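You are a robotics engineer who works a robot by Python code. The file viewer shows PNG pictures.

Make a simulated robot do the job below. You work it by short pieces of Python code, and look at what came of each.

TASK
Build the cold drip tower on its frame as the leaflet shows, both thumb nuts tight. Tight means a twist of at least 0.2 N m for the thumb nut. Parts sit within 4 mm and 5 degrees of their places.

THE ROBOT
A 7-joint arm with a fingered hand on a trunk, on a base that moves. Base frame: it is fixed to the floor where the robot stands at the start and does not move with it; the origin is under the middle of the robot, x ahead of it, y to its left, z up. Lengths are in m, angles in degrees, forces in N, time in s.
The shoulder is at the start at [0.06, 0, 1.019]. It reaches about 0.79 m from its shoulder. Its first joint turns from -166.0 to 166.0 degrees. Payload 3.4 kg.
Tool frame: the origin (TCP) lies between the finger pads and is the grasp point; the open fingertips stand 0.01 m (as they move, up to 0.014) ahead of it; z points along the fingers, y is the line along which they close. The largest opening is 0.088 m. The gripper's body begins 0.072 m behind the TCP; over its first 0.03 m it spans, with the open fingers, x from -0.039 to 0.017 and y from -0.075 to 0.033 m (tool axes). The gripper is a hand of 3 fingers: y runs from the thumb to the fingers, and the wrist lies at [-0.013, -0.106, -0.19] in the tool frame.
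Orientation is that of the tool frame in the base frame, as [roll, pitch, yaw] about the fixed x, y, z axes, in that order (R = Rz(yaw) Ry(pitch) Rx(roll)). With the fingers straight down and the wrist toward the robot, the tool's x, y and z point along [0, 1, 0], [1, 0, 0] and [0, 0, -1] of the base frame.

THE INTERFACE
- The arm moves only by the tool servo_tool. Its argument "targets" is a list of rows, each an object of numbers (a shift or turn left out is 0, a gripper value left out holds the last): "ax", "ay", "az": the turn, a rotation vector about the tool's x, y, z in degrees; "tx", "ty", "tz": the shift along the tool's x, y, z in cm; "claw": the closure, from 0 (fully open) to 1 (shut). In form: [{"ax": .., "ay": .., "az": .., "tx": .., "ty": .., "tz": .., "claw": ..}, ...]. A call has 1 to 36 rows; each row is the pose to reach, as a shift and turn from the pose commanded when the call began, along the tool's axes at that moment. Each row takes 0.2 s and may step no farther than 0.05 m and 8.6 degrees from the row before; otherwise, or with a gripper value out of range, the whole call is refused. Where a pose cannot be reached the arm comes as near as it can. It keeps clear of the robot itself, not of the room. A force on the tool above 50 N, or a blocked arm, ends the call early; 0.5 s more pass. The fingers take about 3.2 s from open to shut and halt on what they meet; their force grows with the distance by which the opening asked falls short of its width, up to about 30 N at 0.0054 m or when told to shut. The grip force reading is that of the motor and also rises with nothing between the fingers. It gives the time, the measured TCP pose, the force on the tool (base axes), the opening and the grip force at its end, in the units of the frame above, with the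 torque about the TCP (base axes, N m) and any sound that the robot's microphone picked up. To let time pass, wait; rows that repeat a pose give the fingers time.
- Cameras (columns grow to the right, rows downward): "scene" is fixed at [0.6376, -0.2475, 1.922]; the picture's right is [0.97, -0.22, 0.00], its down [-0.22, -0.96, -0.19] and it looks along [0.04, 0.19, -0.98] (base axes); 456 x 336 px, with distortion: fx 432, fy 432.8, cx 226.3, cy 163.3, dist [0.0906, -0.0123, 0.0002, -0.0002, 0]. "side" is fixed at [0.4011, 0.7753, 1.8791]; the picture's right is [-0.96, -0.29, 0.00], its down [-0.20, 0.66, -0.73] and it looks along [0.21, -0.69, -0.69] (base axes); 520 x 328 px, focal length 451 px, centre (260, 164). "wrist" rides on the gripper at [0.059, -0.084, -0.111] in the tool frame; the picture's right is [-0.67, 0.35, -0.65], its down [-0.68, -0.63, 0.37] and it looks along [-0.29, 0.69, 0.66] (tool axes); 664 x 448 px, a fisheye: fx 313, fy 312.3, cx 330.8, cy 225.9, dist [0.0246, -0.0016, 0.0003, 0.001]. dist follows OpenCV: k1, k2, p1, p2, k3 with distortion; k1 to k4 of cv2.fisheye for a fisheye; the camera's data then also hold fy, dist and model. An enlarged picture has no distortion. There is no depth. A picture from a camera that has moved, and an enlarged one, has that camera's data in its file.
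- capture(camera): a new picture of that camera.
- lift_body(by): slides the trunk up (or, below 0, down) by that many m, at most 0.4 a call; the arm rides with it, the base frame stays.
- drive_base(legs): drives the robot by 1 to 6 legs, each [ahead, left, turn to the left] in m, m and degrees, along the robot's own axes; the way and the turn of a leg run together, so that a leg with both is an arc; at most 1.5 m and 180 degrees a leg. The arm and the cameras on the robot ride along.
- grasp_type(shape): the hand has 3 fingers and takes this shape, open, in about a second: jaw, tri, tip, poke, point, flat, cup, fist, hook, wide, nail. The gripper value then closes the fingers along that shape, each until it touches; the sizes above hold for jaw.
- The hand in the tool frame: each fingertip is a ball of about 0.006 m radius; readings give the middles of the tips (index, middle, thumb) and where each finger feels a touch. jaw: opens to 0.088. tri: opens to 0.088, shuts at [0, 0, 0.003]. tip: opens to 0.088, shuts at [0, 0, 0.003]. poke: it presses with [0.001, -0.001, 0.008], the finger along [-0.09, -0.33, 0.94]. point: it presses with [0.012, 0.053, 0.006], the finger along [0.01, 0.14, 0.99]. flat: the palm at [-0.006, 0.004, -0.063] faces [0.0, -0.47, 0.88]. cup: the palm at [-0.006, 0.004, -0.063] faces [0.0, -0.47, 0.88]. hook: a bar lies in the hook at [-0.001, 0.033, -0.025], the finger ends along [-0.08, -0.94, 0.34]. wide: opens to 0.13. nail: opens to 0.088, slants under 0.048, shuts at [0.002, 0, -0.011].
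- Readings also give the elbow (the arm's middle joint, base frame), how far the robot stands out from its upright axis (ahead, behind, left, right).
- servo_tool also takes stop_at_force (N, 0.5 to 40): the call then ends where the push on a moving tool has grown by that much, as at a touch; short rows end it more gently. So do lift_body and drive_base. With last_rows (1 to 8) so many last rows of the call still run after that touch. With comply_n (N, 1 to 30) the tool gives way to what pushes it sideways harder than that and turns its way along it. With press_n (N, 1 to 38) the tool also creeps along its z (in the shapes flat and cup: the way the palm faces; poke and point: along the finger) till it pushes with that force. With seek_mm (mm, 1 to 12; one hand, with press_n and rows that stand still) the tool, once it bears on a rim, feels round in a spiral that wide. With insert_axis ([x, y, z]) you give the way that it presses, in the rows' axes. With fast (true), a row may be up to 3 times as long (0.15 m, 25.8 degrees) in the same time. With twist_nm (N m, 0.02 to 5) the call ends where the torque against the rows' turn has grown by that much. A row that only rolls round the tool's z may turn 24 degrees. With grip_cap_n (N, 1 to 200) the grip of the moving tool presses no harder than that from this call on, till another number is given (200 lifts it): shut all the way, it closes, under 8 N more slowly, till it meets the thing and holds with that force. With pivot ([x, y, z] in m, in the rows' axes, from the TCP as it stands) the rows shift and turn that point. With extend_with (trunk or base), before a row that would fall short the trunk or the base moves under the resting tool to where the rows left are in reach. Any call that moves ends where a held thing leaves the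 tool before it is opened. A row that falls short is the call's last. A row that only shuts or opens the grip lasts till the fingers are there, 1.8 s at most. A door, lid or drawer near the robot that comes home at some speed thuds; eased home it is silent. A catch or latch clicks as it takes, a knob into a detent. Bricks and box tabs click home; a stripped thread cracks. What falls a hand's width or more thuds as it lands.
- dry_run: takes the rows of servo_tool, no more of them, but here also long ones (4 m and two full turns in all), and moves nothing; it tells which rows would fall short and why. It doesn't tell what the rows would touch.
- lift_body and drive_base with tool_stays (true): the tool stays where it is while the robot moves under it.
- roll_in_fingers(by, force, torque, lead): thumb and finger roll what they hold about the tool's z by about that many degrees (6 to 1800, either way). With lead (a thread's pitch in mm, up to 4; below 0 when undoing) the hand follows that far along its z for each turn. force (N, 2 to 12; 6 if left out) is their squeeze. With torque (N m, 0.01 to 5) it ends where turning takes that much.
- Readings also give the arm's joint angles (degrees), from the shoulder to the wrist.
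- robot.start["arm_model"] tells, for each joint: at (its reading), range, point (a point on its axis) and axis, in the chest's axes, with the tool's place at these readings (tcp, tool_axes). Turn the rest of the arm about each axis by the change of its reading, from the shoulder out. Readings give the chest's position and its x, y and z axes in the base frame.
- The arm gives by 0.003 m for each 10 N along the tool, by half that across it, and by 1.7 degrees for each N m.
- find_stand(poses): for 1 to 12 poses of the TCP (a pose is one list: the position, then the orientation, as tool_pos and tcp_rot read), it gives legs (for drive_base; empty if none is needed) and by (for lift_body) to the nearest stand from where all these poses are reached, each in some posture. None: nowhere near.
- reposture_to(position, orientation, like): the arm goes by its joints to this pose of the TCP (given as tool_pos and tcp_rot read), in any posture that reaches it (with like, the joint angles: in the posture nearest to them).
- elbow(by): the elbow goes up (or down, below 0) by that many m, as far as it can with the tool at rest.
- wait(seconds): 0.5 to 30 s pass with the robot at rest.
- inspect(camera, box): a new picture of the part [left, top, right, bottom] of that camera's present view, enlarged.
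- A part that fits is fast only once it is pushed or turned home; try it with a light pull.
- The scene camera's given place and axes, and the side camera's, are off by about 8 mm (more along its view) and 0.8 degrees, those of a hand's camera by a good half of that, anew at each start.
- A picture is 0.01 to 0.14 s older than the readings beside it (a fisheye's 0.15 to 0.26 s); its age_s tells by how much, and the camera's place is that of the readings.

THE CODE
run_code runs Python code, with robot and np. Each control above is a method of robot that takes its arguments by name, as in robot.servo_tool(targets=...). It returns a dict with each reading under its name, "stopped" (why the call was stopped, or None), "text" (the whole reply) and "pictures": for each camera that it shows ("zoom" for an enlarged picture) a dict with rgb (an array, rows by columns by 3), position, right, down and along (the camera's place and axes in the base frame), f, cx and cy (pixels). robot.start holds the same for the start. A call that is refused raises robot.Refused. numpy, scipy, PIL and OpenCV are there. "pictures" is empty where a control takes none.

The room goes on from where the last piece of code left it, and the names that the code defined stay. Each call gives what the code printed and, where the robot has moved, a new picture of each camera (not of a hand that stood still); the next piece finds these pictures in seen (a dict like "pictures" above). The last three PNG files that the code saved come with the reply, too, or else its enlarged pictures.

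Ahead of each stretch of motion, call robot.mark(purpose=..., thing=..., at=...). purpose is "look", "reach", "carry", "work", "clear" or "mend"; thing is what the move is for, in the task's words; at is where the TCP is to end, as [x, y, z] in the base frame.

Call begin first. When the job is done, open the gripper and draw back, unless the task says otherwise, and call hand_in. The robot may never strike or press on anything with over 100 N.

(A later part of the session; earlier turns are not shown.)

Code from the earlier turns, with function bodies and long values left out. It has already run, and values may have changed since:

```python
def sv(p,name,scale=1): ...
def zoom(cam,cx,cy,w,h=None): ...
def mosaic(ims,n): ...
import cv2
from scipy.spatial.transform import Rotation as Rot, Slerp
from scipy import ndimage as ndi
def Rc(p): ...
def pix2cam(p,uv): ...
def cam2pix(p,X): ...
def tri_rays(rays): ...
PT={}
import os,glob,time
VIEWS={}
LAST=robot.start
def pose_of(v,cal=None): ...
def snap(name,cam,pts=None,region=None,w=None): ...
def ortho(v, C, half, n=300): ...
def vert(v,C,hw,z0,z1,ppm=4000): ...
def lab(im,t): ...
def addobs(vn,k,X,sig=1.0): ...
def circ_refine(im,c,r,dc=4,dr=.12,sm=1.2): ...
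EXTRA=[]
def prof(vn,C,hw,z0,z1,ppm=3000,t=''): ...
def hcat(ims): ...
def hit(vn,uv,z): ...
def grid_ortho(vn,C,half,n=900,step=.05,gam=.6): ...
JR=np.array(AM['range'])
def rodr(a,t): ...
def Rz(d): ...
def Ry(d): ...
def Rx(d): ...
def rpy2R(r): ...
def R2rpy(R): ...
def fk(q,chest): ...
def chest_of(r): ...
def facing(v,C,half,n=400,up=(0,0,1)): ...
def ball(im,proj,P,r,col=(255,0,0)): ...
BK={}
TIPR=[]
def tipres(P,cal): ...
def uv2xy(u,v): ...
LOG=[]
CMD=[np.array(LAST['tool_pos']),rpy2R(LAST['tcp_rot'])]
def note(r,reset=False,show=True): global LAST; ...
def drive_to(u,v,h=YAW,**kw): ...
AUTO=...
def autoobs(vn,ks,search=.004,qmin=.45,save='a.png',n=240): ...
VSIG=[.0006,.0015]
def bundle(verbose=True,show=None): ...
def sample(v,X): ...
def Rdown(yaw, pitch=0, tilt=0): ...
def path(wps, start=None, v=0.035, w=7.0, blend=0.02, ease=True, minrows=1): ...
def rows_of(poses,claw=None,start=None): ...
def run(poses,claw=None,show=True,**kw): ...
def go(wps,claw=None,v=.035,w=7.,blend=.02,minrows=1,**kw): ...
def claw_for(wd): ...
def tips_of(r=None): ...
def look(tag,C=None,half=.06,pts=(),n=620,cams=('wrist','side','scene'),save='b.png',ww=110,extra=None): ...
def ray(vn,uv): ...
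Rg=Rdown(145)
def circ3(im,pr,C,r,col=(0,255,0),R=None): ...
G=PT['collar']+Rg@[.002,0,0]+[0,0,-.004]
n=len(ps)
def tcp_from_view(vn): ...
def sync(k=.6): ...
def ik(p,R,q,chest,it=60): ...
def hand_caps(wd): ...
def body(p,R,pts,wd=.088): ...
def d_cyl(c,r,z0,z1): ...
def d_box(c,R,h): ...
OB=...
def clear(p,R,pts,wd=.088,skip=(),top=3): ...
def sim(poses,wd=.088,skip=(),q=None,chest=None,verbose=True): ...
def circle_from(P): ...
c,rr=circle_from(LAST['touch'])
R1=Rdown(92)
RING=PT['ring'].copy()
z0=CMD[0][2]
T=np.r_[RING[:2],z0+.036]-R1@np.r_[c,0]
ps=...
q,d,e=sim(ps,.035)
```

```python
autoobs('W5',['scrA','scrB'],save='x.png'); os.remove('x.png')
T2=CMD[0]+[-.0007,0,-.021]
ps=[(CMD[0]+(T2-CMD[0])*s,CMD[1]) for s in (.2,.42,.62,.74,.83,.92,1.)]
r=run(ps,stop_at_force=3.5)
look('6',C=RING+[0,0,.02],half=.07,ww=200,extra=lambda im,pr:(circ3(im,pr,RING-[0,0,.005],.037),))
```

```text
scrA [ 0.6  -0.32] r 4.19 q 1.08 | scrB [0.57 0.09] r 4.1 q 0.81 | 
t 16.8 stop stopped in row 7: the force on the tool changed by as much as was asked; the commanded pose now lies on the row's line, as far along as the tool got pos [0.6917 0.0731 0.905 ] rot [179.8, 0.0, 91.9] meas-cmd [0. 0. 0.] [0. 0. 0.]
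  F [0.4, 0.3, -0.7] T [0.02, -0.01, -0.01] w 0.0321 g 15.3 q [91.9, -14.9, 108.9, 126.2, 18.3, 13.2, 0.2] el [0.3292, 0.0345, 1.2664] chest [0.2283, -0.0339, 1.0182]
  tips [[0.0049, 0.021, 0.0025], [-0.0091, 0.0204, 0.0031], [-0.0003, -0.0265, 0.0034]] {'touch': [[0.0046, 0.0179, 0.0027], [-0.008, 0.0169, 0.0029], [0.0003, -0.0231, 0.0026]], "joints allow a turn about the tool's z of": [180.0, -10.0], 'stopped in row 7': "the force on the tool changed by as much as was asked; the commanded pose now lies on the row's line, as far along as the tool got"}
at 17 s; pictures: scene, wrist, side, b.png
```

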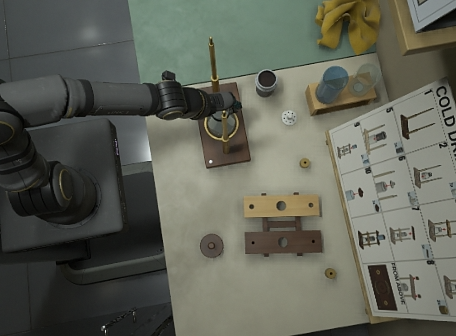

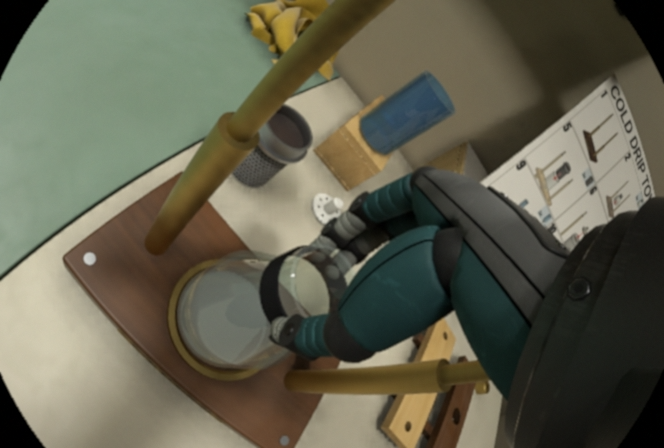

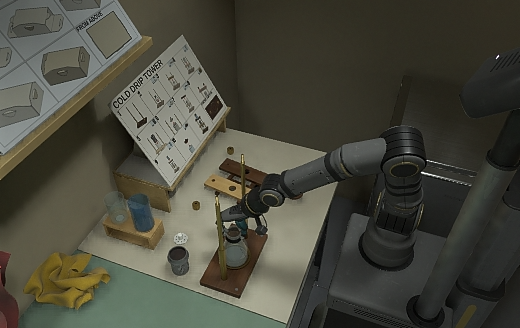

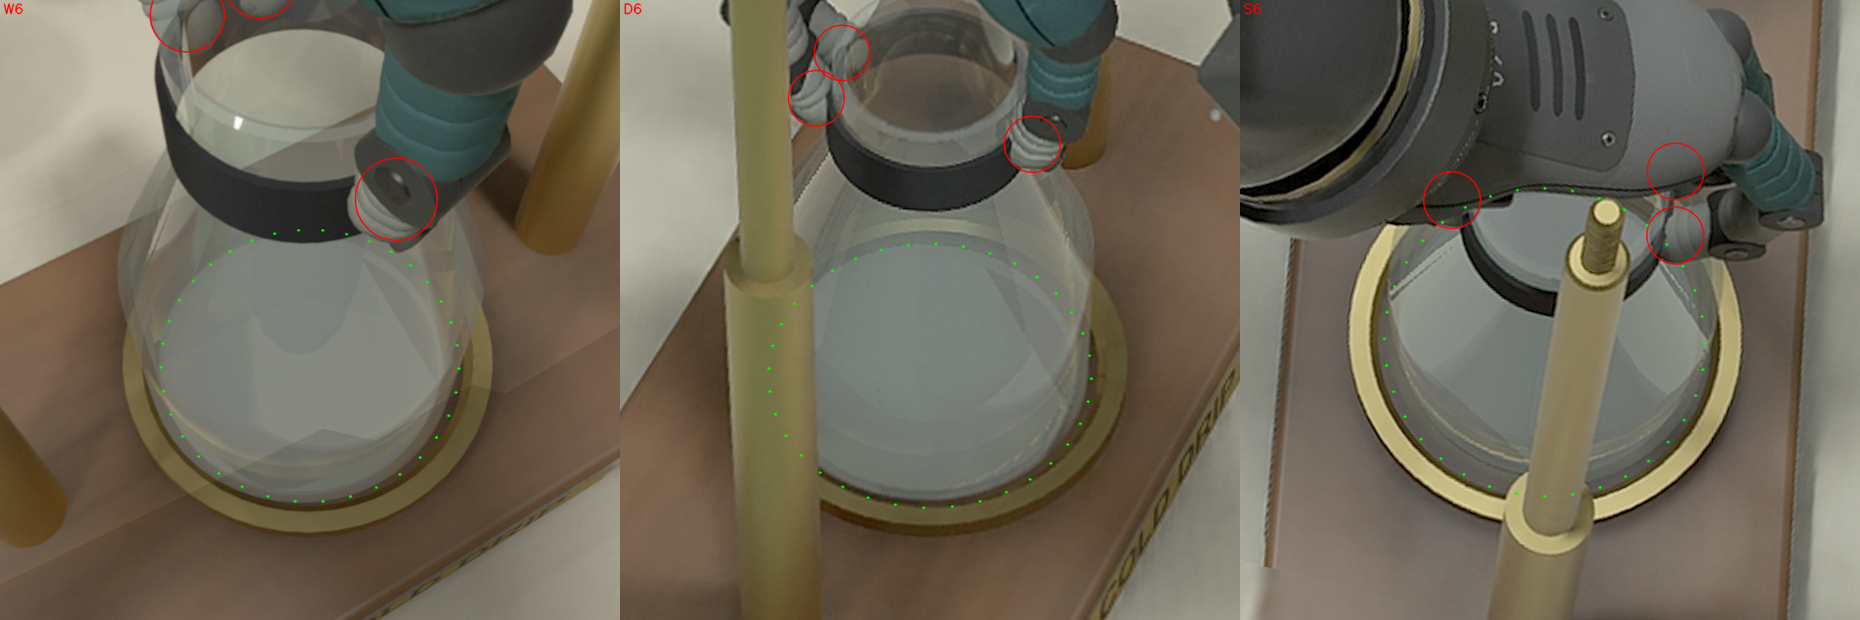

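```python
OB['carafe']=d_cyl(RING,.0205,.8,.917)
def ang(a,b): d=PT[a]-PT[b]; return np.degrees(np.arctan2(d[1],d[0]))
print(ang('L1','L2'),ang('D1','D2'),ang('postA','postB'))
RL=Rdown(ang('L1','L2')); GL=PT['L0']+RL@[.001,-.0,0]+[0,0,-.003]
c0=CMD[0].copy()
ps=path([(c0+[0,0,.045],None,.022),(np.array([.585,.03,1.02]),Rdown(105)),(np.array([.61,-.10,1.0]),Rdown(135)),(GL+[0,0,.09],RL),(GL+[0,0,.035],RL,.022)],blend=.04)
q,d,e=sim(ps,.066,skip=['carafe']); sim(ps[2:],.066)
sim(path([(GL,RL)],start=ps[-1]),.066,q=q)
if d>.02 and e<.001:
    robot.mark(purpose='clear',thing='carafe',at=[float(x) for x in c0+[0,0,.045]])
    r=run([tuple(CMD)],claw_for(.064),show=False)
    robot.mark(purpose='reach',thing='light shelf',at=[float(x) for x in GL])
    r=run(ps)
    look('7',C=GL+[0,0,.015],half=.07,pts=list(AUTO))
    autoobs('W7',['scrA','scrB','ring','L0','L1','L2','D0','D1','D2','nut1','nut2'],qmin=9); print(tcp_from_view('W7')[0])
```

```text
167.71007616914994 167.65892441594318 86.04707624086966
rows 21 ik err 0.0 q [  20.7   61.    -5.4   51.8   40.8   81.4 -116.5] elbow [ 0.5105 -0.1415  1.1147] [(0.0244, 'postB', 'middle', 8), (0.0485, 'postA', 'palm', 0), (0.0543, 'postBl', 'middle', 3), (0.056, 'postAl', 'index', 0)]
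rows 19 ik err 0.0 q [  20.6   61.    -5.4   51.8   40.8   81.5 -116.5] elbow [ 0.5105 -0.1414  1.1147] [(0.0244, 'postB', 'middle', 6), (0.0267, 'carafe', 'index', 0), (0.0513, 'postA', 'index', 0), (0.0543, 'postBl', 'middle', 1)]
rows 3 ik err 0.0 q [  20.8   64.9   -5.1   51.4   41.2   78.6 -118.6] elbow [ 0.5157 -0.1444  1.0979] [(0.1462, 'postBl', 'index', 0), (0.1472, 'postB', 'elbow', 2), (0.1957, 'carafe', 'index', 0), (0.2186, 'tank', 'middle', 0)]
t 23.2 stop None pos [ 0.7862 -0.1773  0.8351] rot [-179.8, 0.1, 167.8] meas-cmd [ 1.5 -0.1 -1.8] [-0.22 -0.06  0.09]
  F [-0.6, 0.4, -1.3] T [0.03, 0.04, -0.03] w 0.0655 g 0.0 q [22.3, 61.5, -1.5, 51.1, 37.5, 80.5, -115.4] el [0.5064, -0.1469, 1.1145] chest [0.2272, -0.0351, 1.0185]
  tips [[0.0058, 0.0377, 0.0039], [-0.0098, 0.0382, 0.0046], [0.0001, -0.0383, 0.0029]] {"joints allow a turn about the tool's z of": [210.0, -10.0]}
scrA [ 3.18 -2.8 ] r 3.89 q 0.37 | scrB [-0.46  0.57] r 4.15 q 1.08 | ring [-0.51  1.24] r 45.28 q 0.9 | L0 [-0.69  0.34] r 12.47 q 1.15 | L1 [-0.52  0.41] r 6.21 q 1.49 | L2 [-0.88  0.19] r 6.1 q 0.67 | D0 [-0.36  0.34] r 12.43 q 0.69 | D1 [-0.69  0.41] r 3.96 q 0.78 | D2 [-4.05  4.05] r 3.59 q 0.0 | nut1 [ 4.08 -1.63] r 2.82 q 0.38 | nut2 [-4.02  4.02] r 3.01 q 0.0 | 
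[ 0.7851 -0.1759  0.834 ]
at 23 s; pictures: scene, wrist, side, b.png, a.png
```

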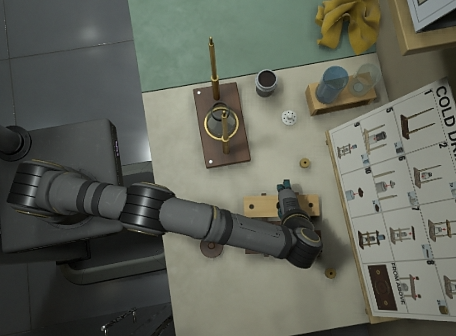

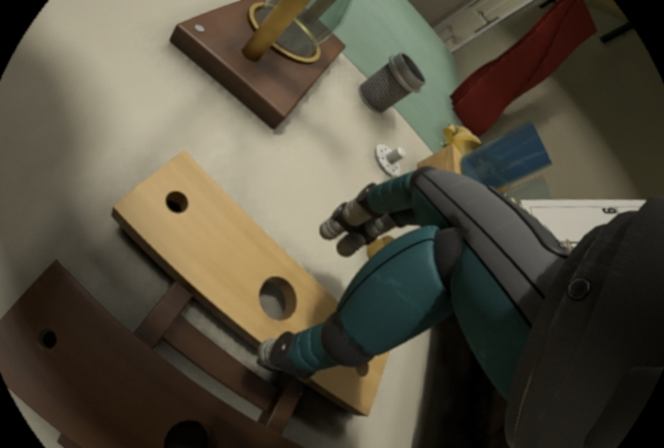

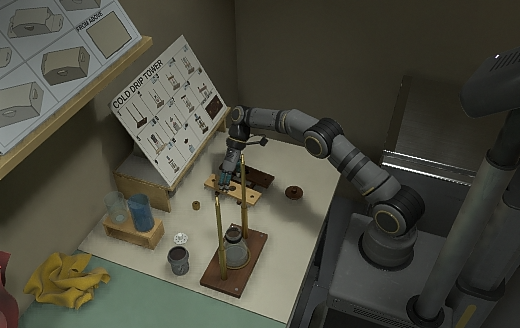

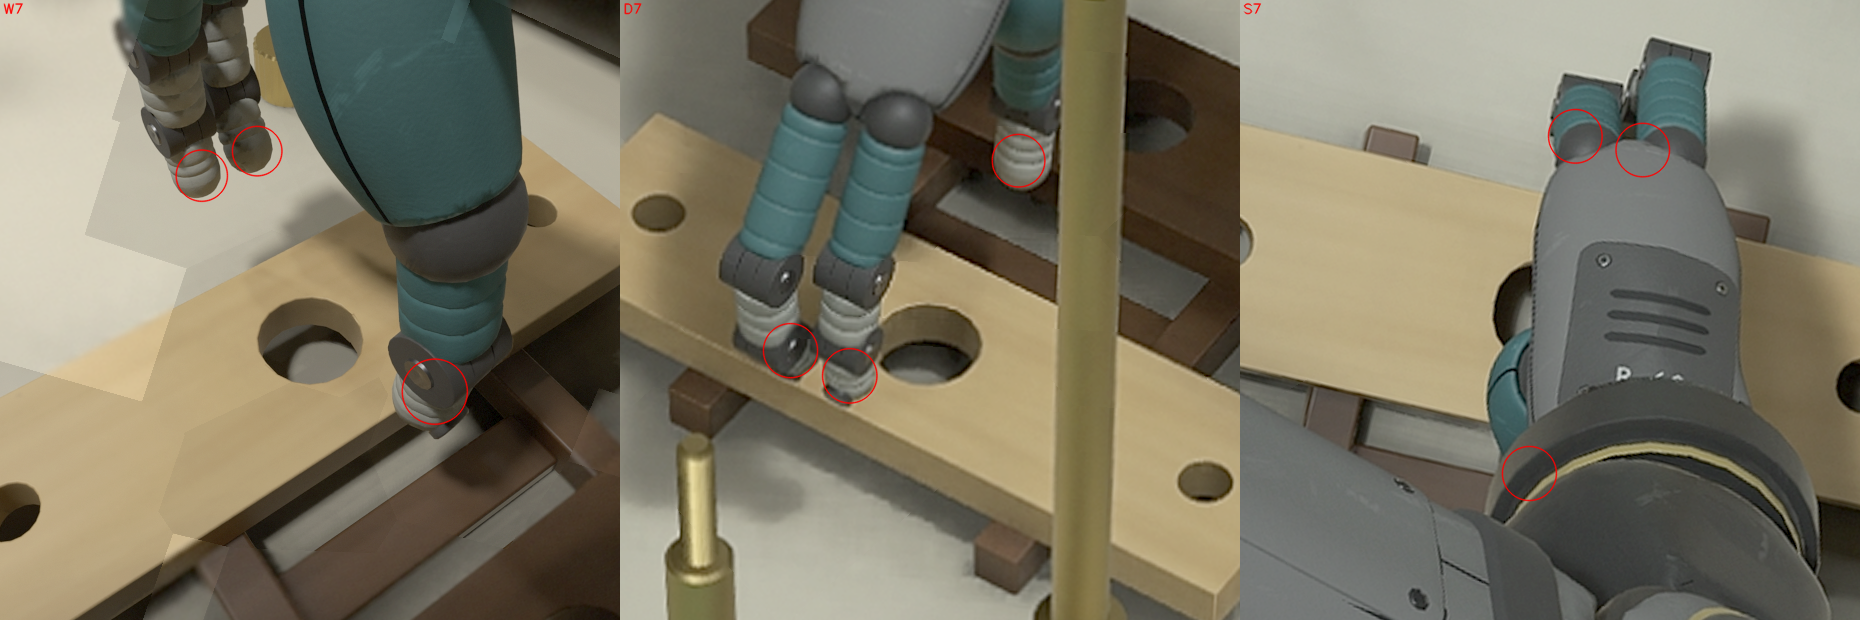

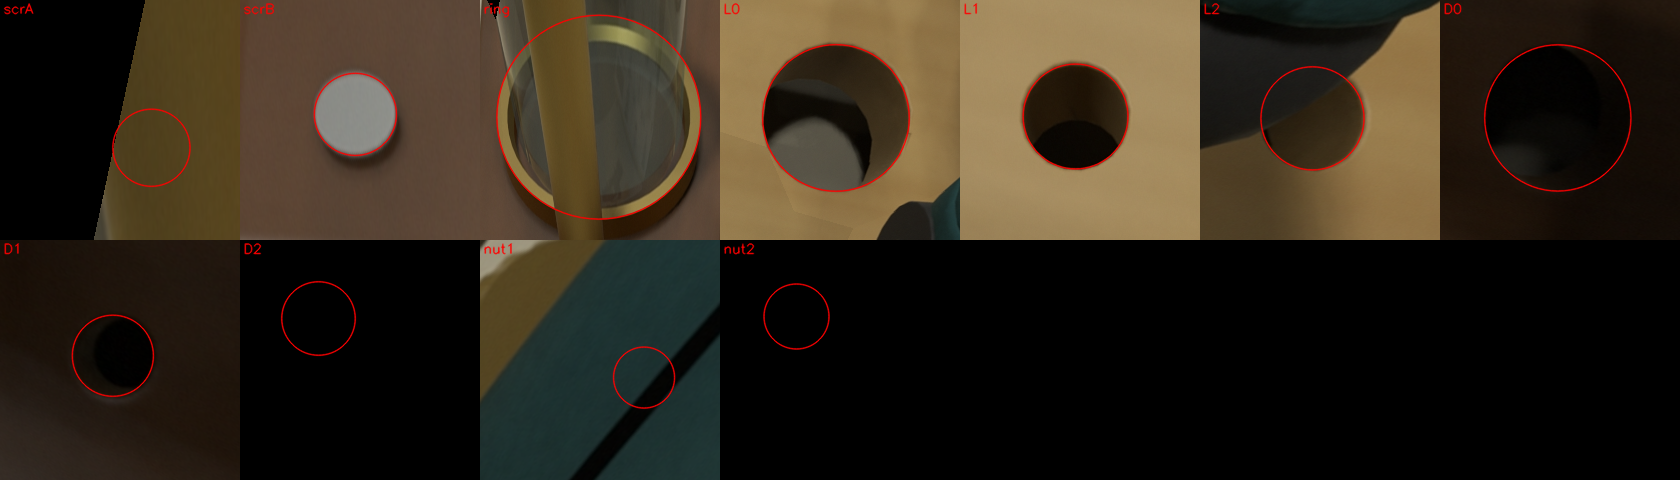

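```python
autoobs('W7',['scrB','L0','L1','L2','D0','D1'],save='x.png'); os.remove('x.png')
VSIG[:]=[.0006,.0012]
bundle(show=['L0','L1','L2','postA','postB','scrA','D0'])
def plane(vn,C,ex,ey,hw,hh,ppm=5000,gam=.7,step=.005):
    gx=np.arange(-hw,hw,1/ppm)+.5/ppm; gy=np.arange(hh,-hh,-1/ppm)-.5/ppm
    X=np.array(C)+gx[None,:,None]*np.array(ex)+gy[:,None,None]*np.array(ey)
    im=np.ascontiguousarray(np.clip(255*(sample(VIEWS[vn],X)/255.)**gam,0,255).astype(np.uint8))
    for x in np.arange(-int(hw/step),int(hw/step)+1)*step:
        for y in np.arange(-int(hh/step),int(hh/step)+1)*step:
            cv2.circle(im,(int((x+hw)*ppm),int((hh-y)*ppm)),1,(255,0,0) if abs(y)>1e-6 and abs(x)>1e-6 else (0,0,255),-1)
    return lab(im,vn)
ex=-RL[:,0];ey=RL[:,1]
sv(np.concatenate([plane('W7',PT['L0'],ex,ey,.11,.035,7000),plane('W7',PT['L0']-ey*.027,ex,[0,0,1],.11,.03,7000)]),'a.png')
```

```text
scrB [-0.46  0.57] r 4.15 q 1.08 | L0 [-0.69  0.34] r 12.47 q 1.15 | L1 [-0.52  0.41] r 6.21 q 1.49 | L2 [-0.88  0.19] r 6.1 q 0.67 | D0 [-0.36  0.34] r 12.43 q 0.69 | D1 [-0.69  0.41] r 3.96 q 0.78 | 
scene [ 1.6651  6.7475 13.1932] [ 0.1699 -0.5777  1.0268]
side [-1.6872 -2.0358  3.0027] [ 0.0183  0.2312 -0.0002]
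wrist [ 4.6428 -0.8573 -1.6455] [-0.0897  0.1342 -0.6864]
W0 [ 0.41 -0.21  0.3 ] [ 0.019 -0.029  0.055]
W1 [-0.41 -0.17 -0.47] [ 0.014  0.076 -0.033]
W2 [0.13 0.03 0.23] [ 0.046  0.003 -0.051]
W3 [ 0.02  0.75 -0.08] [ 0.007 -0.051  0.011]
W5 [-0.41  0.08  0.18] [-0.002  0.02   0.006]
W7 [ 0.23 -0.4  -0.1 ] [ 0.017 -0.064  0.014]
D0 [ 0.7661 -0.2656  0.8051] [0.6 0.4 0.7] []
L0 [ 0.7853 -0.1777  0.8051] [0.6 0.4 0.7] []
L1 [ 0.712  -0.1616  0.8051] [0.5 0.4 0.7] []
L2 [ 0.8586 -0.1937  0.805 ] [0.6 0.5 0.7] []
postA [0.6946 0.1453 1.1324] [0.6 0.4 0.7] []
postB [ 0.6841 -0.0044  1.1324] [0.6 0.4 0.7] []
scrA [0.6509 0.1691 0.8025] [0.6 0.4 0.7] []
span 0.1500648014785326 cost 36.861588775782096
at 23 s; pictures: a.png
```

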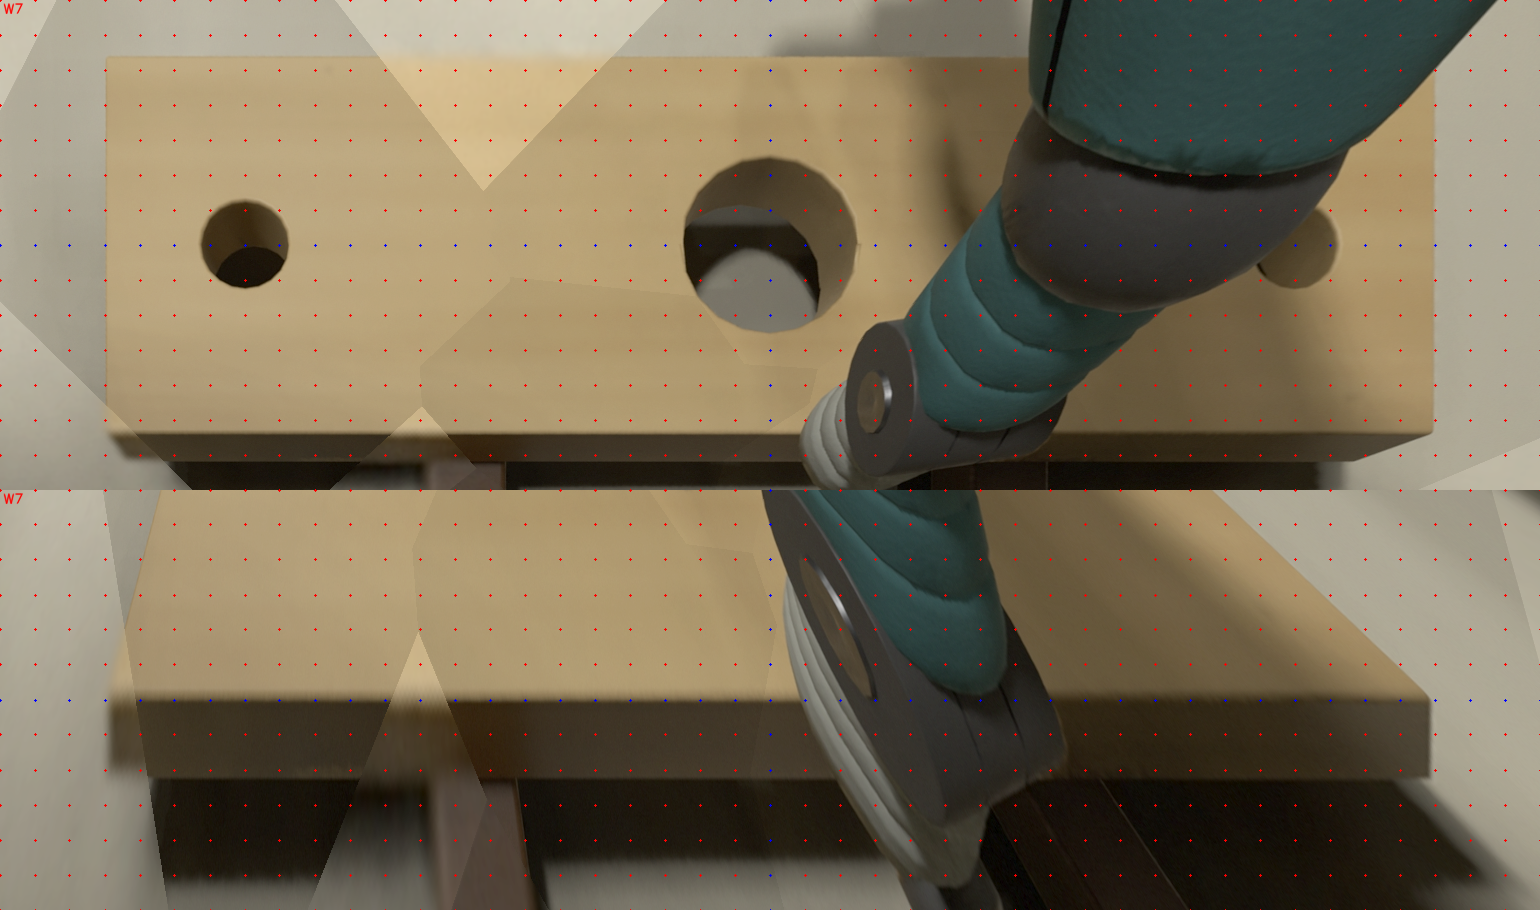

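```python
def best_tcp():
    w=robot.capture(camera='wrist')['pictures']['wrist']; R=Rc(w)@rpy2R([29.0,40.9,152.51]).T; p=np.array(w['position'])-R@np.array([.0591,-.0838,-.1108])
    R2=rpy2R(LAST['tcp_rot']); Rm=Rot.from_rotvec(.4*Rot.from_matrix(R2@R.T).as_rotvec()).as_matrix()@R
    return .6*p+.4*np.array(LAST['tool_pos']),Rm
def sync(k=1.):
    p,R=best_tcp(); CMD[0]=CMD[0]+k*(p-CMD[0]); CMD[1]=Rot.from_rotvec(k*Rot.from_matrix(R@CMD[1].T).as_rotvec()).as_matrix()@CMD[1]
sync()
RL=Rdown(ang('L1','L2')); GL=PT['L0']+RL@[.001,.001,0]+[0,0,-.0026]
ps=path([(GL,RL)],v=.015); n=len(ps)
r=run(ps+[ps[-1]]*3,[claw_for(.066)]*n+[1,1,1],grip_cap_n=20)
look('8',C=GL,half=.05); print(best_tcp()[0])
```

```text
t 26.1 stop None pos [ 0.7841 -0.1768  0.8028] rot [-179.8, 0.1, 167.8] meas-cmd [-0.4 -0.3  0.3] [-0.22 -0.06  0.13]
  F [-0.5, 0.3, -0.7] T [0.03, 0.03, 0.0] w 0.0455 g 19.9 q [22.6, 64.6, -1.0, 51.4, 37.5, 77.7, -117.4] el [0.5119, -0.15, 1.098] chest [0.2273, -0.0351, 1.0185]
  tips [[0.0043, 0.0298, 0.0026], [-0.009, 0.0299, 0.0032], [-0.0005, -0.0307, 0.0034]] {'mean force': [-0.09, 0.16, -0.31], 'touch': [[0.0056, 0.0271, 0.0029], [-0.0084, 0.0259, 0.0028], [-0.0001, -0.0275, 0.0034]], "joints allow a turn about the tool's z of": [210.0, -10.0]}
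[ 0.7848 -0.1774  0.8032]
at 26 s; pictures: scene, wrist, side, b.png
```

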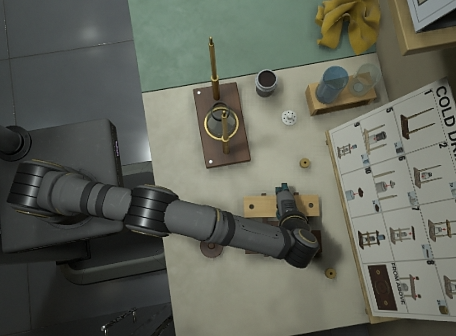

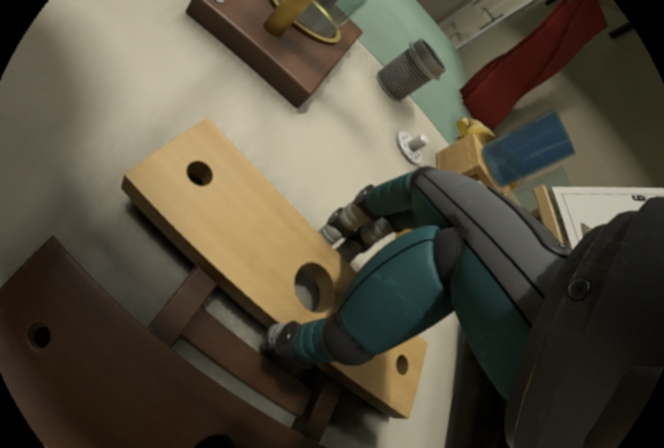

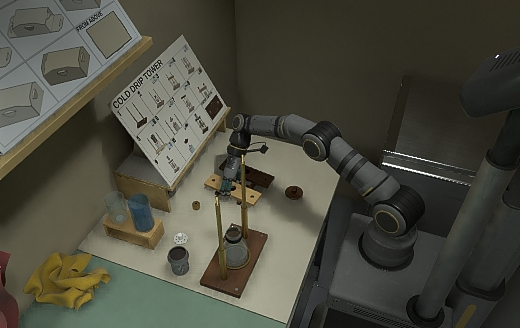

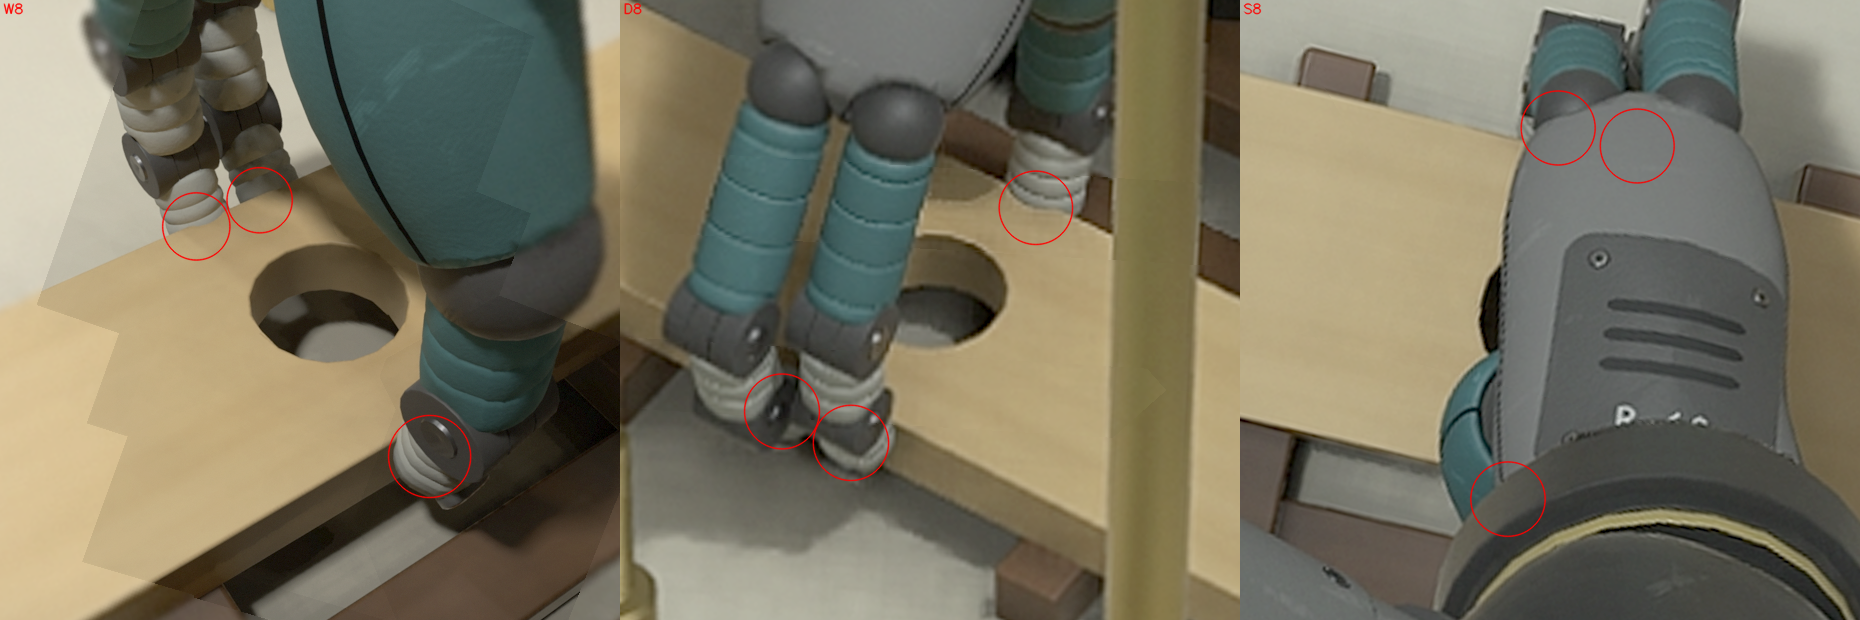

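```python
PA=PT['postA'].copy();PB=PT['postB'].copy();MID=(PA+PB)/2; RT=Rdown(ang('postA','postB'))
T=np.r_[MID[:2],1.151]+RT@[.0008,.0005,0]; c0=CMD[0].copy()
ps=path([(c0+[0,0,.04],None,.018),(np.array([.75,-.16,1.16]),Rdown(130)),(T+[0,-.03,.03],RT),(T+[0,0,.015],RT,.02),(T,RT,.01)],blend=.04)
q,d,e=sim(ps,.046)
def held_clear(ps,pts,skip=()):
    w=[]
    for i,(p,R) in enumerate(ps):
        X=p+np.array(pts)@R.T; w+=[(round(float(f(X).min()),4),k,i) for k,f in OB.items() if k not in skip]
    return sorted(w)[:5]
SH=np.array([[x,y,.01] for x in np.linspace(-.095,.095,20) for y in np.linspace(-.027,.027,7)])
print(held_clear(ps,SH))
sim(path([(np.r_[T[:2],.943],RT)],start=ps[-1]),.046,q=q)
if d>.008 and e<.001:
    robot.mark(purpose='carry',thing='light shelf',at=[float(T[0]),float(T[1]),.943])
    r=run(ps)
def hole_meas(tag,guess,rad,cams=('wrist','side','scene'),search=.004,n=260,save='a.png',ww=70):
    out={};ims=[]
    for c in cams:
        vn={'wrist':'W','side':'D','scene':'S'}[c]+tag
        v=snap(vn,c,pts=list(guess.values())+(['scrA','scrB',PA,PB] if c=='wrist' else []),w=ww if c=='wrist' else None); o,_=pose_of(v)
        for k,X0 in guess.items():
            r=rad[k]; half=r+search+.003; s=2*half/n; im=ortho(v,X0,half,n)
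            g=ndi.gaussian_filter(np.sqrt(im.astype(np.float32)),(2,2,0)); gy,gx=np.gradient(g,axis=(0,1)); m=int(search/s); S=np.zeros((2*m+1,2*m+1))
            for a in np.linspace(0,2*np.pi,72,endpoint=False):
                e=np.sqrt(np.linalg.norm(gx*np.cos(a)+gy*np.sin(a),axis=2)); x=int(round(n/2+r/s*np.cos(a)));y=int(round(n/2+r/s*np.sin(a))); S+=e[y-m:y+m+1,x-m:x+m+1]
            j,i=np.unravel_index(S.argmax(),S.shape)
            p,q=circ_refine(im,(n/2+i-m+.5,n/2+j-m+.5),r/s,dc=1,dr=.02,sm=1.5)
            X=X0+[(p[0]-n/2)*s,-(p[1]-n/2)*s,0]; out[vn[0],k]=(o,(X-o)/np.linalg.norm(X-o))
            print(vn,k,np.round((X-X0)[:2]*1000,2),'r',round(p[2]*s*1000,2),'q',round(q,2))
            im=np.ascontiguousarray(np.clip(255*(im/255.)**.7,0,255).astype(np.uint8)); cv2.circle(im,(int((p[0]-.5)*16),int((p[1]-.5)*16)),int(p[2]*16),(255,0,0),1,cv2.LINE_AA,4); ims.append(lab(im,vn+k))
    sv(mosaic(ims,min(len(ims),2*len(guess) if len(guess)>2 else 6)),save); return out
zt=CMD[0][2]+.002
H=hole_meas('9',dict(A=np.r_[PA[:2],zt],M=np.r_[MID[:2],zt],B=np.r_[PB[:2],zt]),dict(A=.0062,M=.0124,B=.0062))
```

```text
rows 23 ik err 0.0 q [ -9.2  -6.2  12.7  91.4 -13.9  60.7  25.7] elbow [ 0.2924 -0.0314  1.2813] [(0.0361, 'postB', 'thumb', 16), (0.0631, 'postA', 'index', 22), (0.1456, 'postBl', 'index', 4), (0.1968, 'carafe', 'index', 4)]
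[(0.008, 'postA', 22), (0.008, 'postB', 22), (0.0123, 'postA', 21), (0.0123, 'postB', 21), (0.0204, 'postA', 20)]
rows 8 ik err 0.0 q [ -7.5   0.6  15.8 123.5 -34.9  25.3  51.4] elbow [ 0.3234 -0.0277  1.2788] [(0.017, 'carafe', 'index', 7), (0.037, 'postB', 'palm', 3), (0.051, 'postA', 'palm', 3), (0.0559, 'postBl', 'middle', 7)]
t 31.7 stop None pos [0.6884 0.0685 1.1529] rot [-179.8, -0.3, 86.2] meas-cmd [-1.5 -2.7  1.9] [0.31 0.18 0.2 ]
  F [0.4, 0.6, -0.2] T [0.0, -0.02, 0.01] w 0.0447 g 19.9 q [-8.7, -6.2, 12.3, 90.8, -12.7, 61.0, 24.4] el [0.2931, -0.0306, 1.2819] chest [0.2278, -0.034, 1.0192]
  tips [[0.0043, 0.0298, 0.0026], [-0.009, 0.0299, 0.0032], [-0.0005, -0.0307, 0.0034]] {'touch': [[0.0051, 0.0275, 0.0036], [-0.009, 0.0259, 0.0028], [-0.0003, -0.0266, 0.0037]], "joints allow a turn about the tool's z of": [80.0, -110.0]}
W9 A [ 2.35 -1.59] r 6.42 q 1.01
W9 M [ 1.1  -3.23] r 12.69 q 0.86
W9 B [-0.2  -4.19] r 6.28 q 1.13
D9 A [ 0.83 -5.7 ] r 6.23 q 1.22
D9 M [ 0.02 -5.07] r 12.34 q 0.86
D9 B [-1.23 -4.86] r 5.85 q 0.77
S9 A [-0.29 -0.83] r 6.34 q 1.08
S9 M [-0.87 -1.22] r 12.64 q 0.9
S9 B [-1.65 -1.69] r 6.3 q 1.24
at 32 s; pictures: scene, wrist, side, a.png
```

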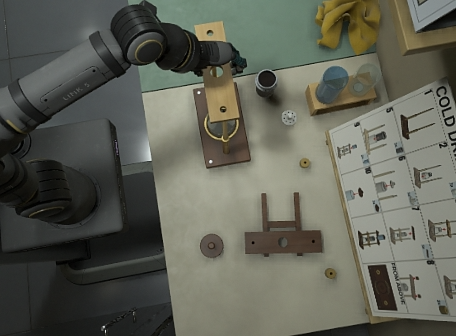

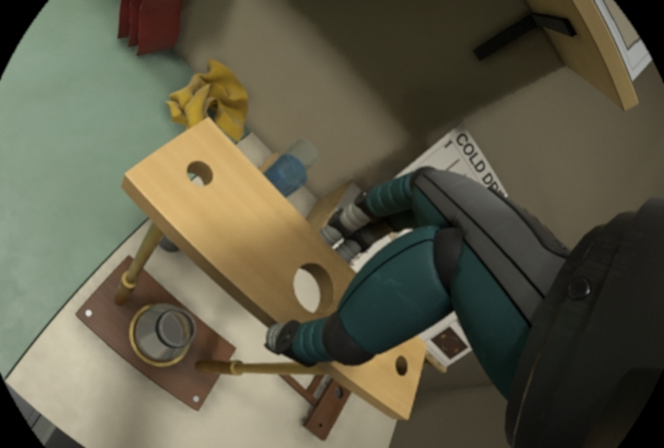

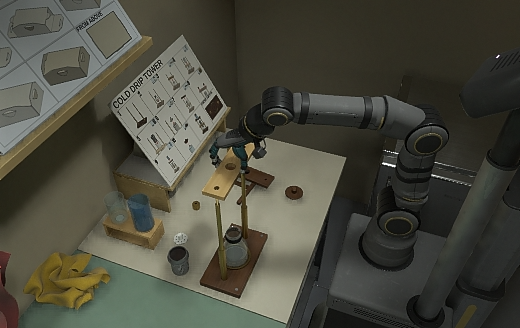

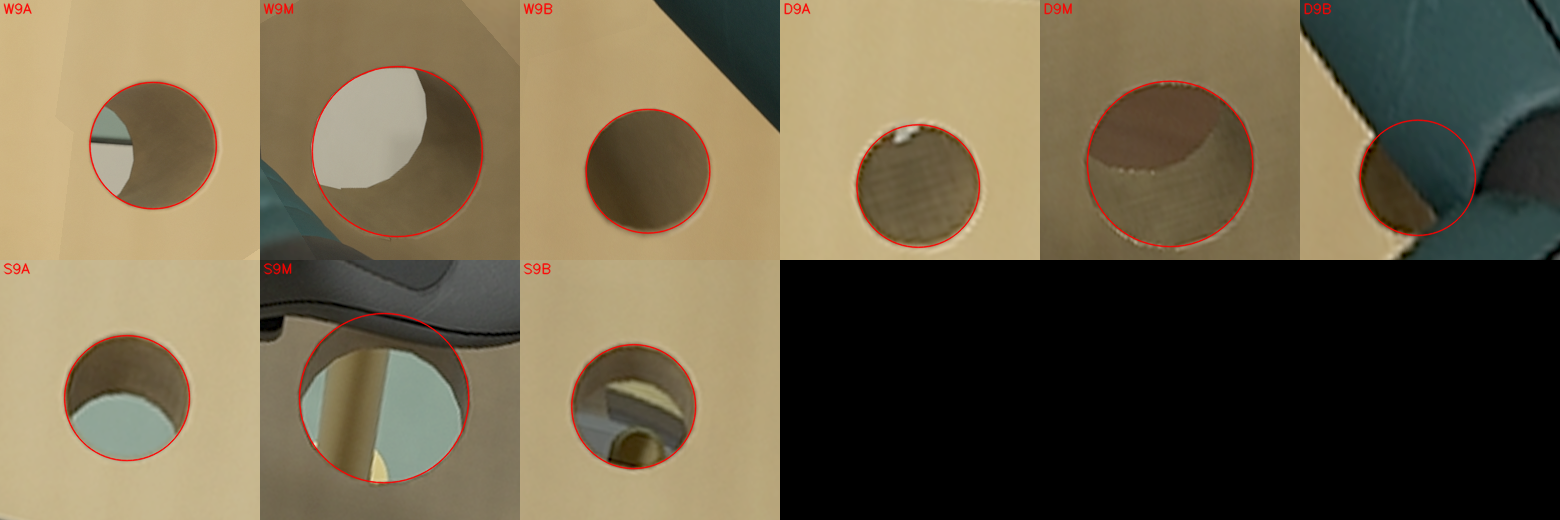

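```python
autoobs('W9',['scrA','scrB'],save='x.png',qmin=9); os.remove('x.png')
HA,ea=tri_rays([H[c,'A'] for c in 'WDS']); HB,eb=tri_rays([H[c,'B'] for c in 'WS']); HM,em=tri_rays([H[c,'M'] for c in 'WDS'])
print((HA-PA)*1000,np.array(ea)*1000,(HB-PB)*1000,np.array(eb)*1000,(HM-MID)*1000,np.array(em)*1000,np.linalg.norm(HA-HB))
print('DS only',(tri_rays([H[c,'A'] for c in 'DS'])[0]-PA)*1000)
p,R=best_tcp(); print(p,R2rpy(R),(HA-p)@R,(HB-p)@R)
# lateral position of the posts along their height, in each view
def post_off(vn,C,z,r,dz=.01):
    im=vert(VIEWS[vn],C,r+.004,z-dz,z+dz,10000).astype(float); pr=np.sqrt(im).mean(0); g=np.linalg.norm(ndi.gaussian_filter1d(pr,2,axis=0,order=1),axis=1)
    x=(np.arange(len(g))+.5)/10000-(r+.004); w=int(round(2*r*1e4)); s=np.sqrt(g[:-w])+np.sqrt(g[w:]); i=s.argmax(); return round((x[i]+r)*1000,2)
for vn in ('S0','D0','W0'):
    for nm,C in (('A',PA),('B',PB)): print(vn,nm,[post_off(vn,C,z,r) for z,r in ((1.08,.0055),(1.03,.0055),(.98,.0055),(.89,.009),(.83,.009))])
```

```text
scrA [0.64 0.53] r 4.14 q 1.29 | scrB [0.31 0.33] r 4.12 q 1.13 | 
[-0.5487 -2.3698 24.2518] [0.4279 0.1473 0.3415] [-1.5231 -2.1532 22.3012] [0.2446 0.2446] [-0.9388 -2.1407 23.2625] [0.4506 0.2686 0.2296] 0.14993257098973456
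DS only [-0.5593 -2.6576 24.0598]
[0.6893 0.0692 1.1534] [-179.79     -0.2518   86.128 ] [ 0.0739 -0.0003 -0.0029] [-0.0761 -0.0016 -0.0016]
S0 A [np.float64(-0.05), np.float64(-0.05), np.float64(-0.05), np.float64(-0.05), np.float64(-0.15)]
S0 B [np.float64(0.05), np.float64(-0.05), np.float64(-0.05), np.float64(0.05), np.float64(-0.05)]
D0 A [np.float64(0.05), np.float64(0.15), np.float64(0.05), np.float64(0.15), np.float64(-0.15)]
D0 B [np.float64(0.05), np.float64(0.05), np.float64(0.05), np.float64(0.05), np.float64(0.55)]
W0 A [np.float64(-0.15), np.float64(0.05), np.float64(0.05), np.float64(0.05), np.float64(-0.25)]
W0 B [np.float64(0.35), np.float64(-0.05), np.float64(0.25), np.float64(0.35), np.float64(0.25)]
at 32 s; pictures: none, as the robot has not moved
```

```python
def align_rot(a,b):
    a=a/np.linalg.norm(a);b=b/np.linalg.norm(b); return Rot.from_rotvec(np.cross(a,b)).as_matrix()
dR=align_rot(HA-HB,PA-PB); dxy=(MID-(HA+HB)/2)*[1,1,0]; Rn=dR@CMD[1]; c0=CMD[0].copy(); dz=1.121-p[2]
ps=[(c0+dxy*a+[0,0,dz*b],Rn) for a,b in ((.8,.08),(1,.22),(1,.5),(1,.8),(1,1))]
r=run(ps,stop_at_force=4)
zt=best_tcp()[0][2]+.0022
H=hole_meas('10',dict(A=np.r_[PA[:2],zt],M=np.r_[MID[:2],zt],B=np.r_[PB[:2],zt]),dict(A=.0062,M=.0124,B=.0062),search=.002)
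HA,ea=tri_rays([H[c,'A'] for c in 'WDS']); HB,eb=tri_rays([H[c,'B'] for c in 'WS']); HM,em=tri_rays([H[c,'M'] for c in 'WDS'])
print((HA-PA)*1000,np.array(ea)*1000,(HB-PB)*1000,np.array(eb)*1000,(HM-MID)*1000,np.array(em)*1000,np.linalg.norm(HA-HB))
```

```text
t 33.6 stop None pos [0.6907 0.0726 1.1204] rot [-179.7, 0.6, 86.7] meas-cmd [-0.2 -0.8  1.8] [0.16 0.29 0.32]
  F [-0.6, -0.5, -0.8] T [0.01, 0.02, 0.02] w 0.0447 g 19.9 q [-8.9, -6.6, 12.9, 97.2, -14.5, 55.7, 26.3] el [0.2898, -0.0315, 1.2819] chest [0.2278, -0.034, 1.0192]
  tips [[0.0055, 0.03, 0.0039], [-0.0096, 0.0303, 0.0033], [-0.0005, -0.0307, 0.0034]] {'touch': [[0.0042, 0.0265, 0.0049], [-0.0105, 0.0258, 0.0029], [-0.0001, -0.028, 0.0025]], "joints allow a turn about the tool's z of": [90.0, -120.0]}
W10 A [-2.61 -1.29] r 6.08 q 0.91
W10 M [-0.94 -0.65] r 12.51 q 0.8
W10 B [-0.14 -2.39] r 5.02 q 0.63
D10 A [-0.78  2.74] r 6.25 q 1.01
D10 M [-0.18  0.48] r 12.6 q 0.79
D10 B [ 0.5  -1.75] r 5.87 q 0.51
S10 A [ 0.29 -1.57] r 6.14 q 1.24
S10 M [0.07 0.33] r 12.58 q 0.95
S10 B [-0.39  1.18] r 6.24 q 1.3
[  0.4358  -0.3604 -13.2807] [0.6956 0.2043 0.5653] [-0.9787  0.3153 -7.5378] [0.503 0.503] [-0.2793 -0.0762 -9.7871] [0.8661 0.3861 0.5516] 0.1496066879195796
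at 34 s; pictures: scene, wrist, side, a.png
```

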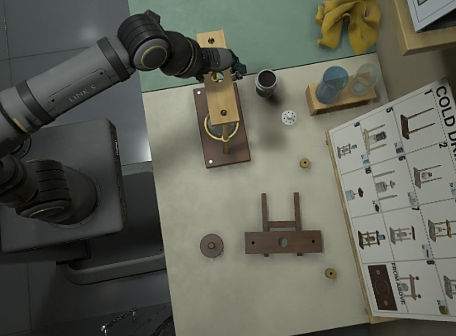

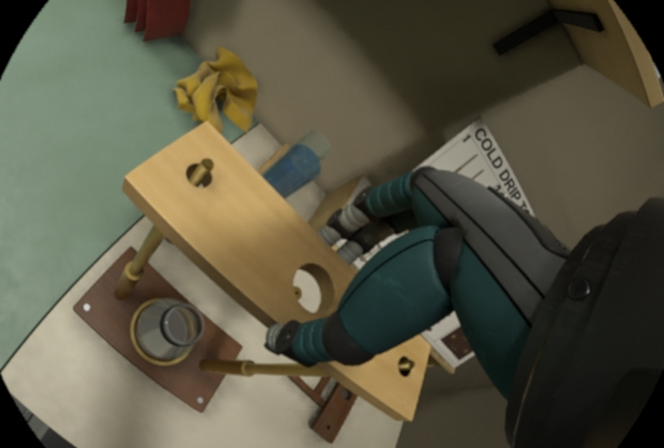

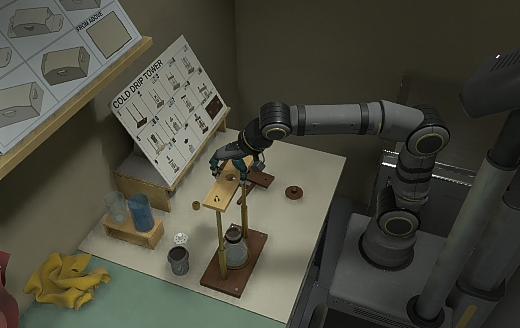

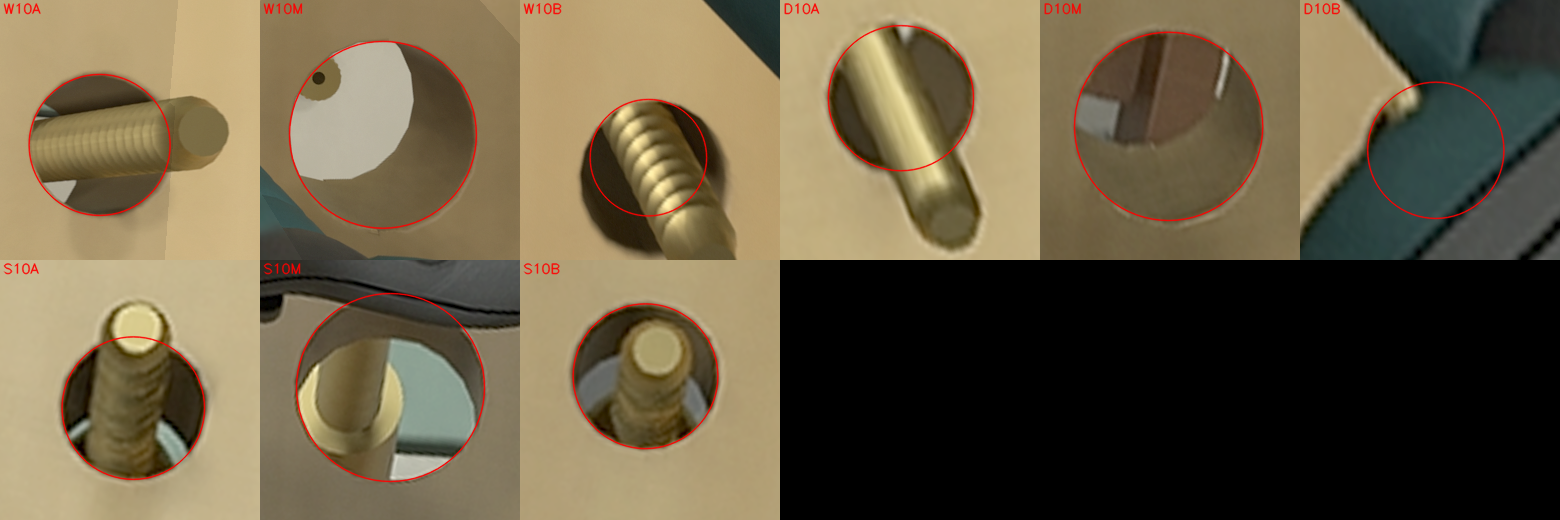

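```python
H=hole_meas('10',dict(A=np.r_[PA[:2],HA[2]],B=np.r_[PB[:2],2*HM[2]-HA[2]]),dict(A=.0062,B=.0062),search=.002)
HA,ea=tri_rays([H[c,'A'] for c in 'WDS']); HB,eb=tri_rays([H[c,'B'] for c in 'WS'])
print((HA-PA)*1000,np.array(ea)*1000,(HB-PB)*1000,np.array(eb)*1000,np.linalg.norm(HA-HB))
dR=align_rot(HA-HB,PA-PB); rv=Rot.from_matrix(dR).as_rotvec(); print(np.degrees(rv)); dR=Rot.from_rotvec(rv*.85).as_matrix()
dxy=(MID-(HA+HB)/2)*[1,1,0]; Rn=dR@CMD[1]; c0=CMD[0].copy()
ps=[(c0+dxy+[0,0,-b],Rn) for b in (.0005,.003,.007,.012,.018,.025,.032)]
r=run(ps,stop_at_force=5)
zt=best_tcp()[0][2]+.0022
H=hole_meas('11',dict(A=np.r_[PA[:2],zt],M=np.r_[MID[:2],zt],B=np.r_[PB[:2],zt]),dict(A=.0062,M=.0124,B=.0062),search=.004)
```

```text
W10 A [ 0.01 -0.98] r 6.29 q 0.91
W10 B [-1.83  0.13] r 6.21 q 1.09
D10 A [ 0.61 -0.26] r 6.27 q 1.01
D10 B [-0.72  1.75] r 5.89 q 0.51
S10 A [0.56 0.25] r 6.16 q 1.25
S10 B [-0.59  0.15] r 6.19 q 1.32
[  0.4456  -0.369  -13.2818] [0.6917 0.1952 0.5658] [-1.1183 -0.0196 -6.4778] [0.5793 0.5793] 0.1499878633557321
[ 2.5928 -0.1811  0.6053]
t 35.8 stop None pos [0.6914 0.0723 1.0878] rot [180.0, -1.5, 87.2] meas-cmd [ 0.1 -1.3  1.2] [0.04 0.02 0.3 ]
  F [-1.5, 0.5, 0.5] T [-0.02, -0.01, -0.07] w 0.0437 g 19.9 q [-8.6, -7.6, 12.1, 104.4, -12.6, 48.1, 26.4] el [0.2867, -0.0318, 1.2813] chest [0.2276, -0.0341, 1.0192]
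  tips [[0.0049, 0.0292, 0.0031], [-0.01, 0.0286, 0.003], [-0.0001, -0.0307, 0.0014]] {'touch': [[0.0049, 0.0262, 0.0031], [-0.0102, 0.0264, 0.0029], [-0.0003, -0.0282, 0.0029]], "joints allow a turn about the tool's z of": [100.0, -130.0]}
W11 A [-3.94  0.15] r 6.09 q 0.89
W11 M [-0.56  0.78] r 12.58 q 0.86
W11 B [ 2.44 -3.68] r 6.38 q 0.62
D11 A [-1.81  3.65] r 6.24 q 0.81
D11 M [0.3  0.27] r 12.71 q 0.81
D11 B [ 0.41 -0.3 ] r 5.99 q 0.43
S11 A [-0.43 -1.26] r 6.36 q 0.81
S11 M [-0.26  0.75] r 12.17 q 0.59
S11 B [0.52 2.06] r 6.15 q 0.71
at 36 s; pictures: scene, wrist, side, a.png
```

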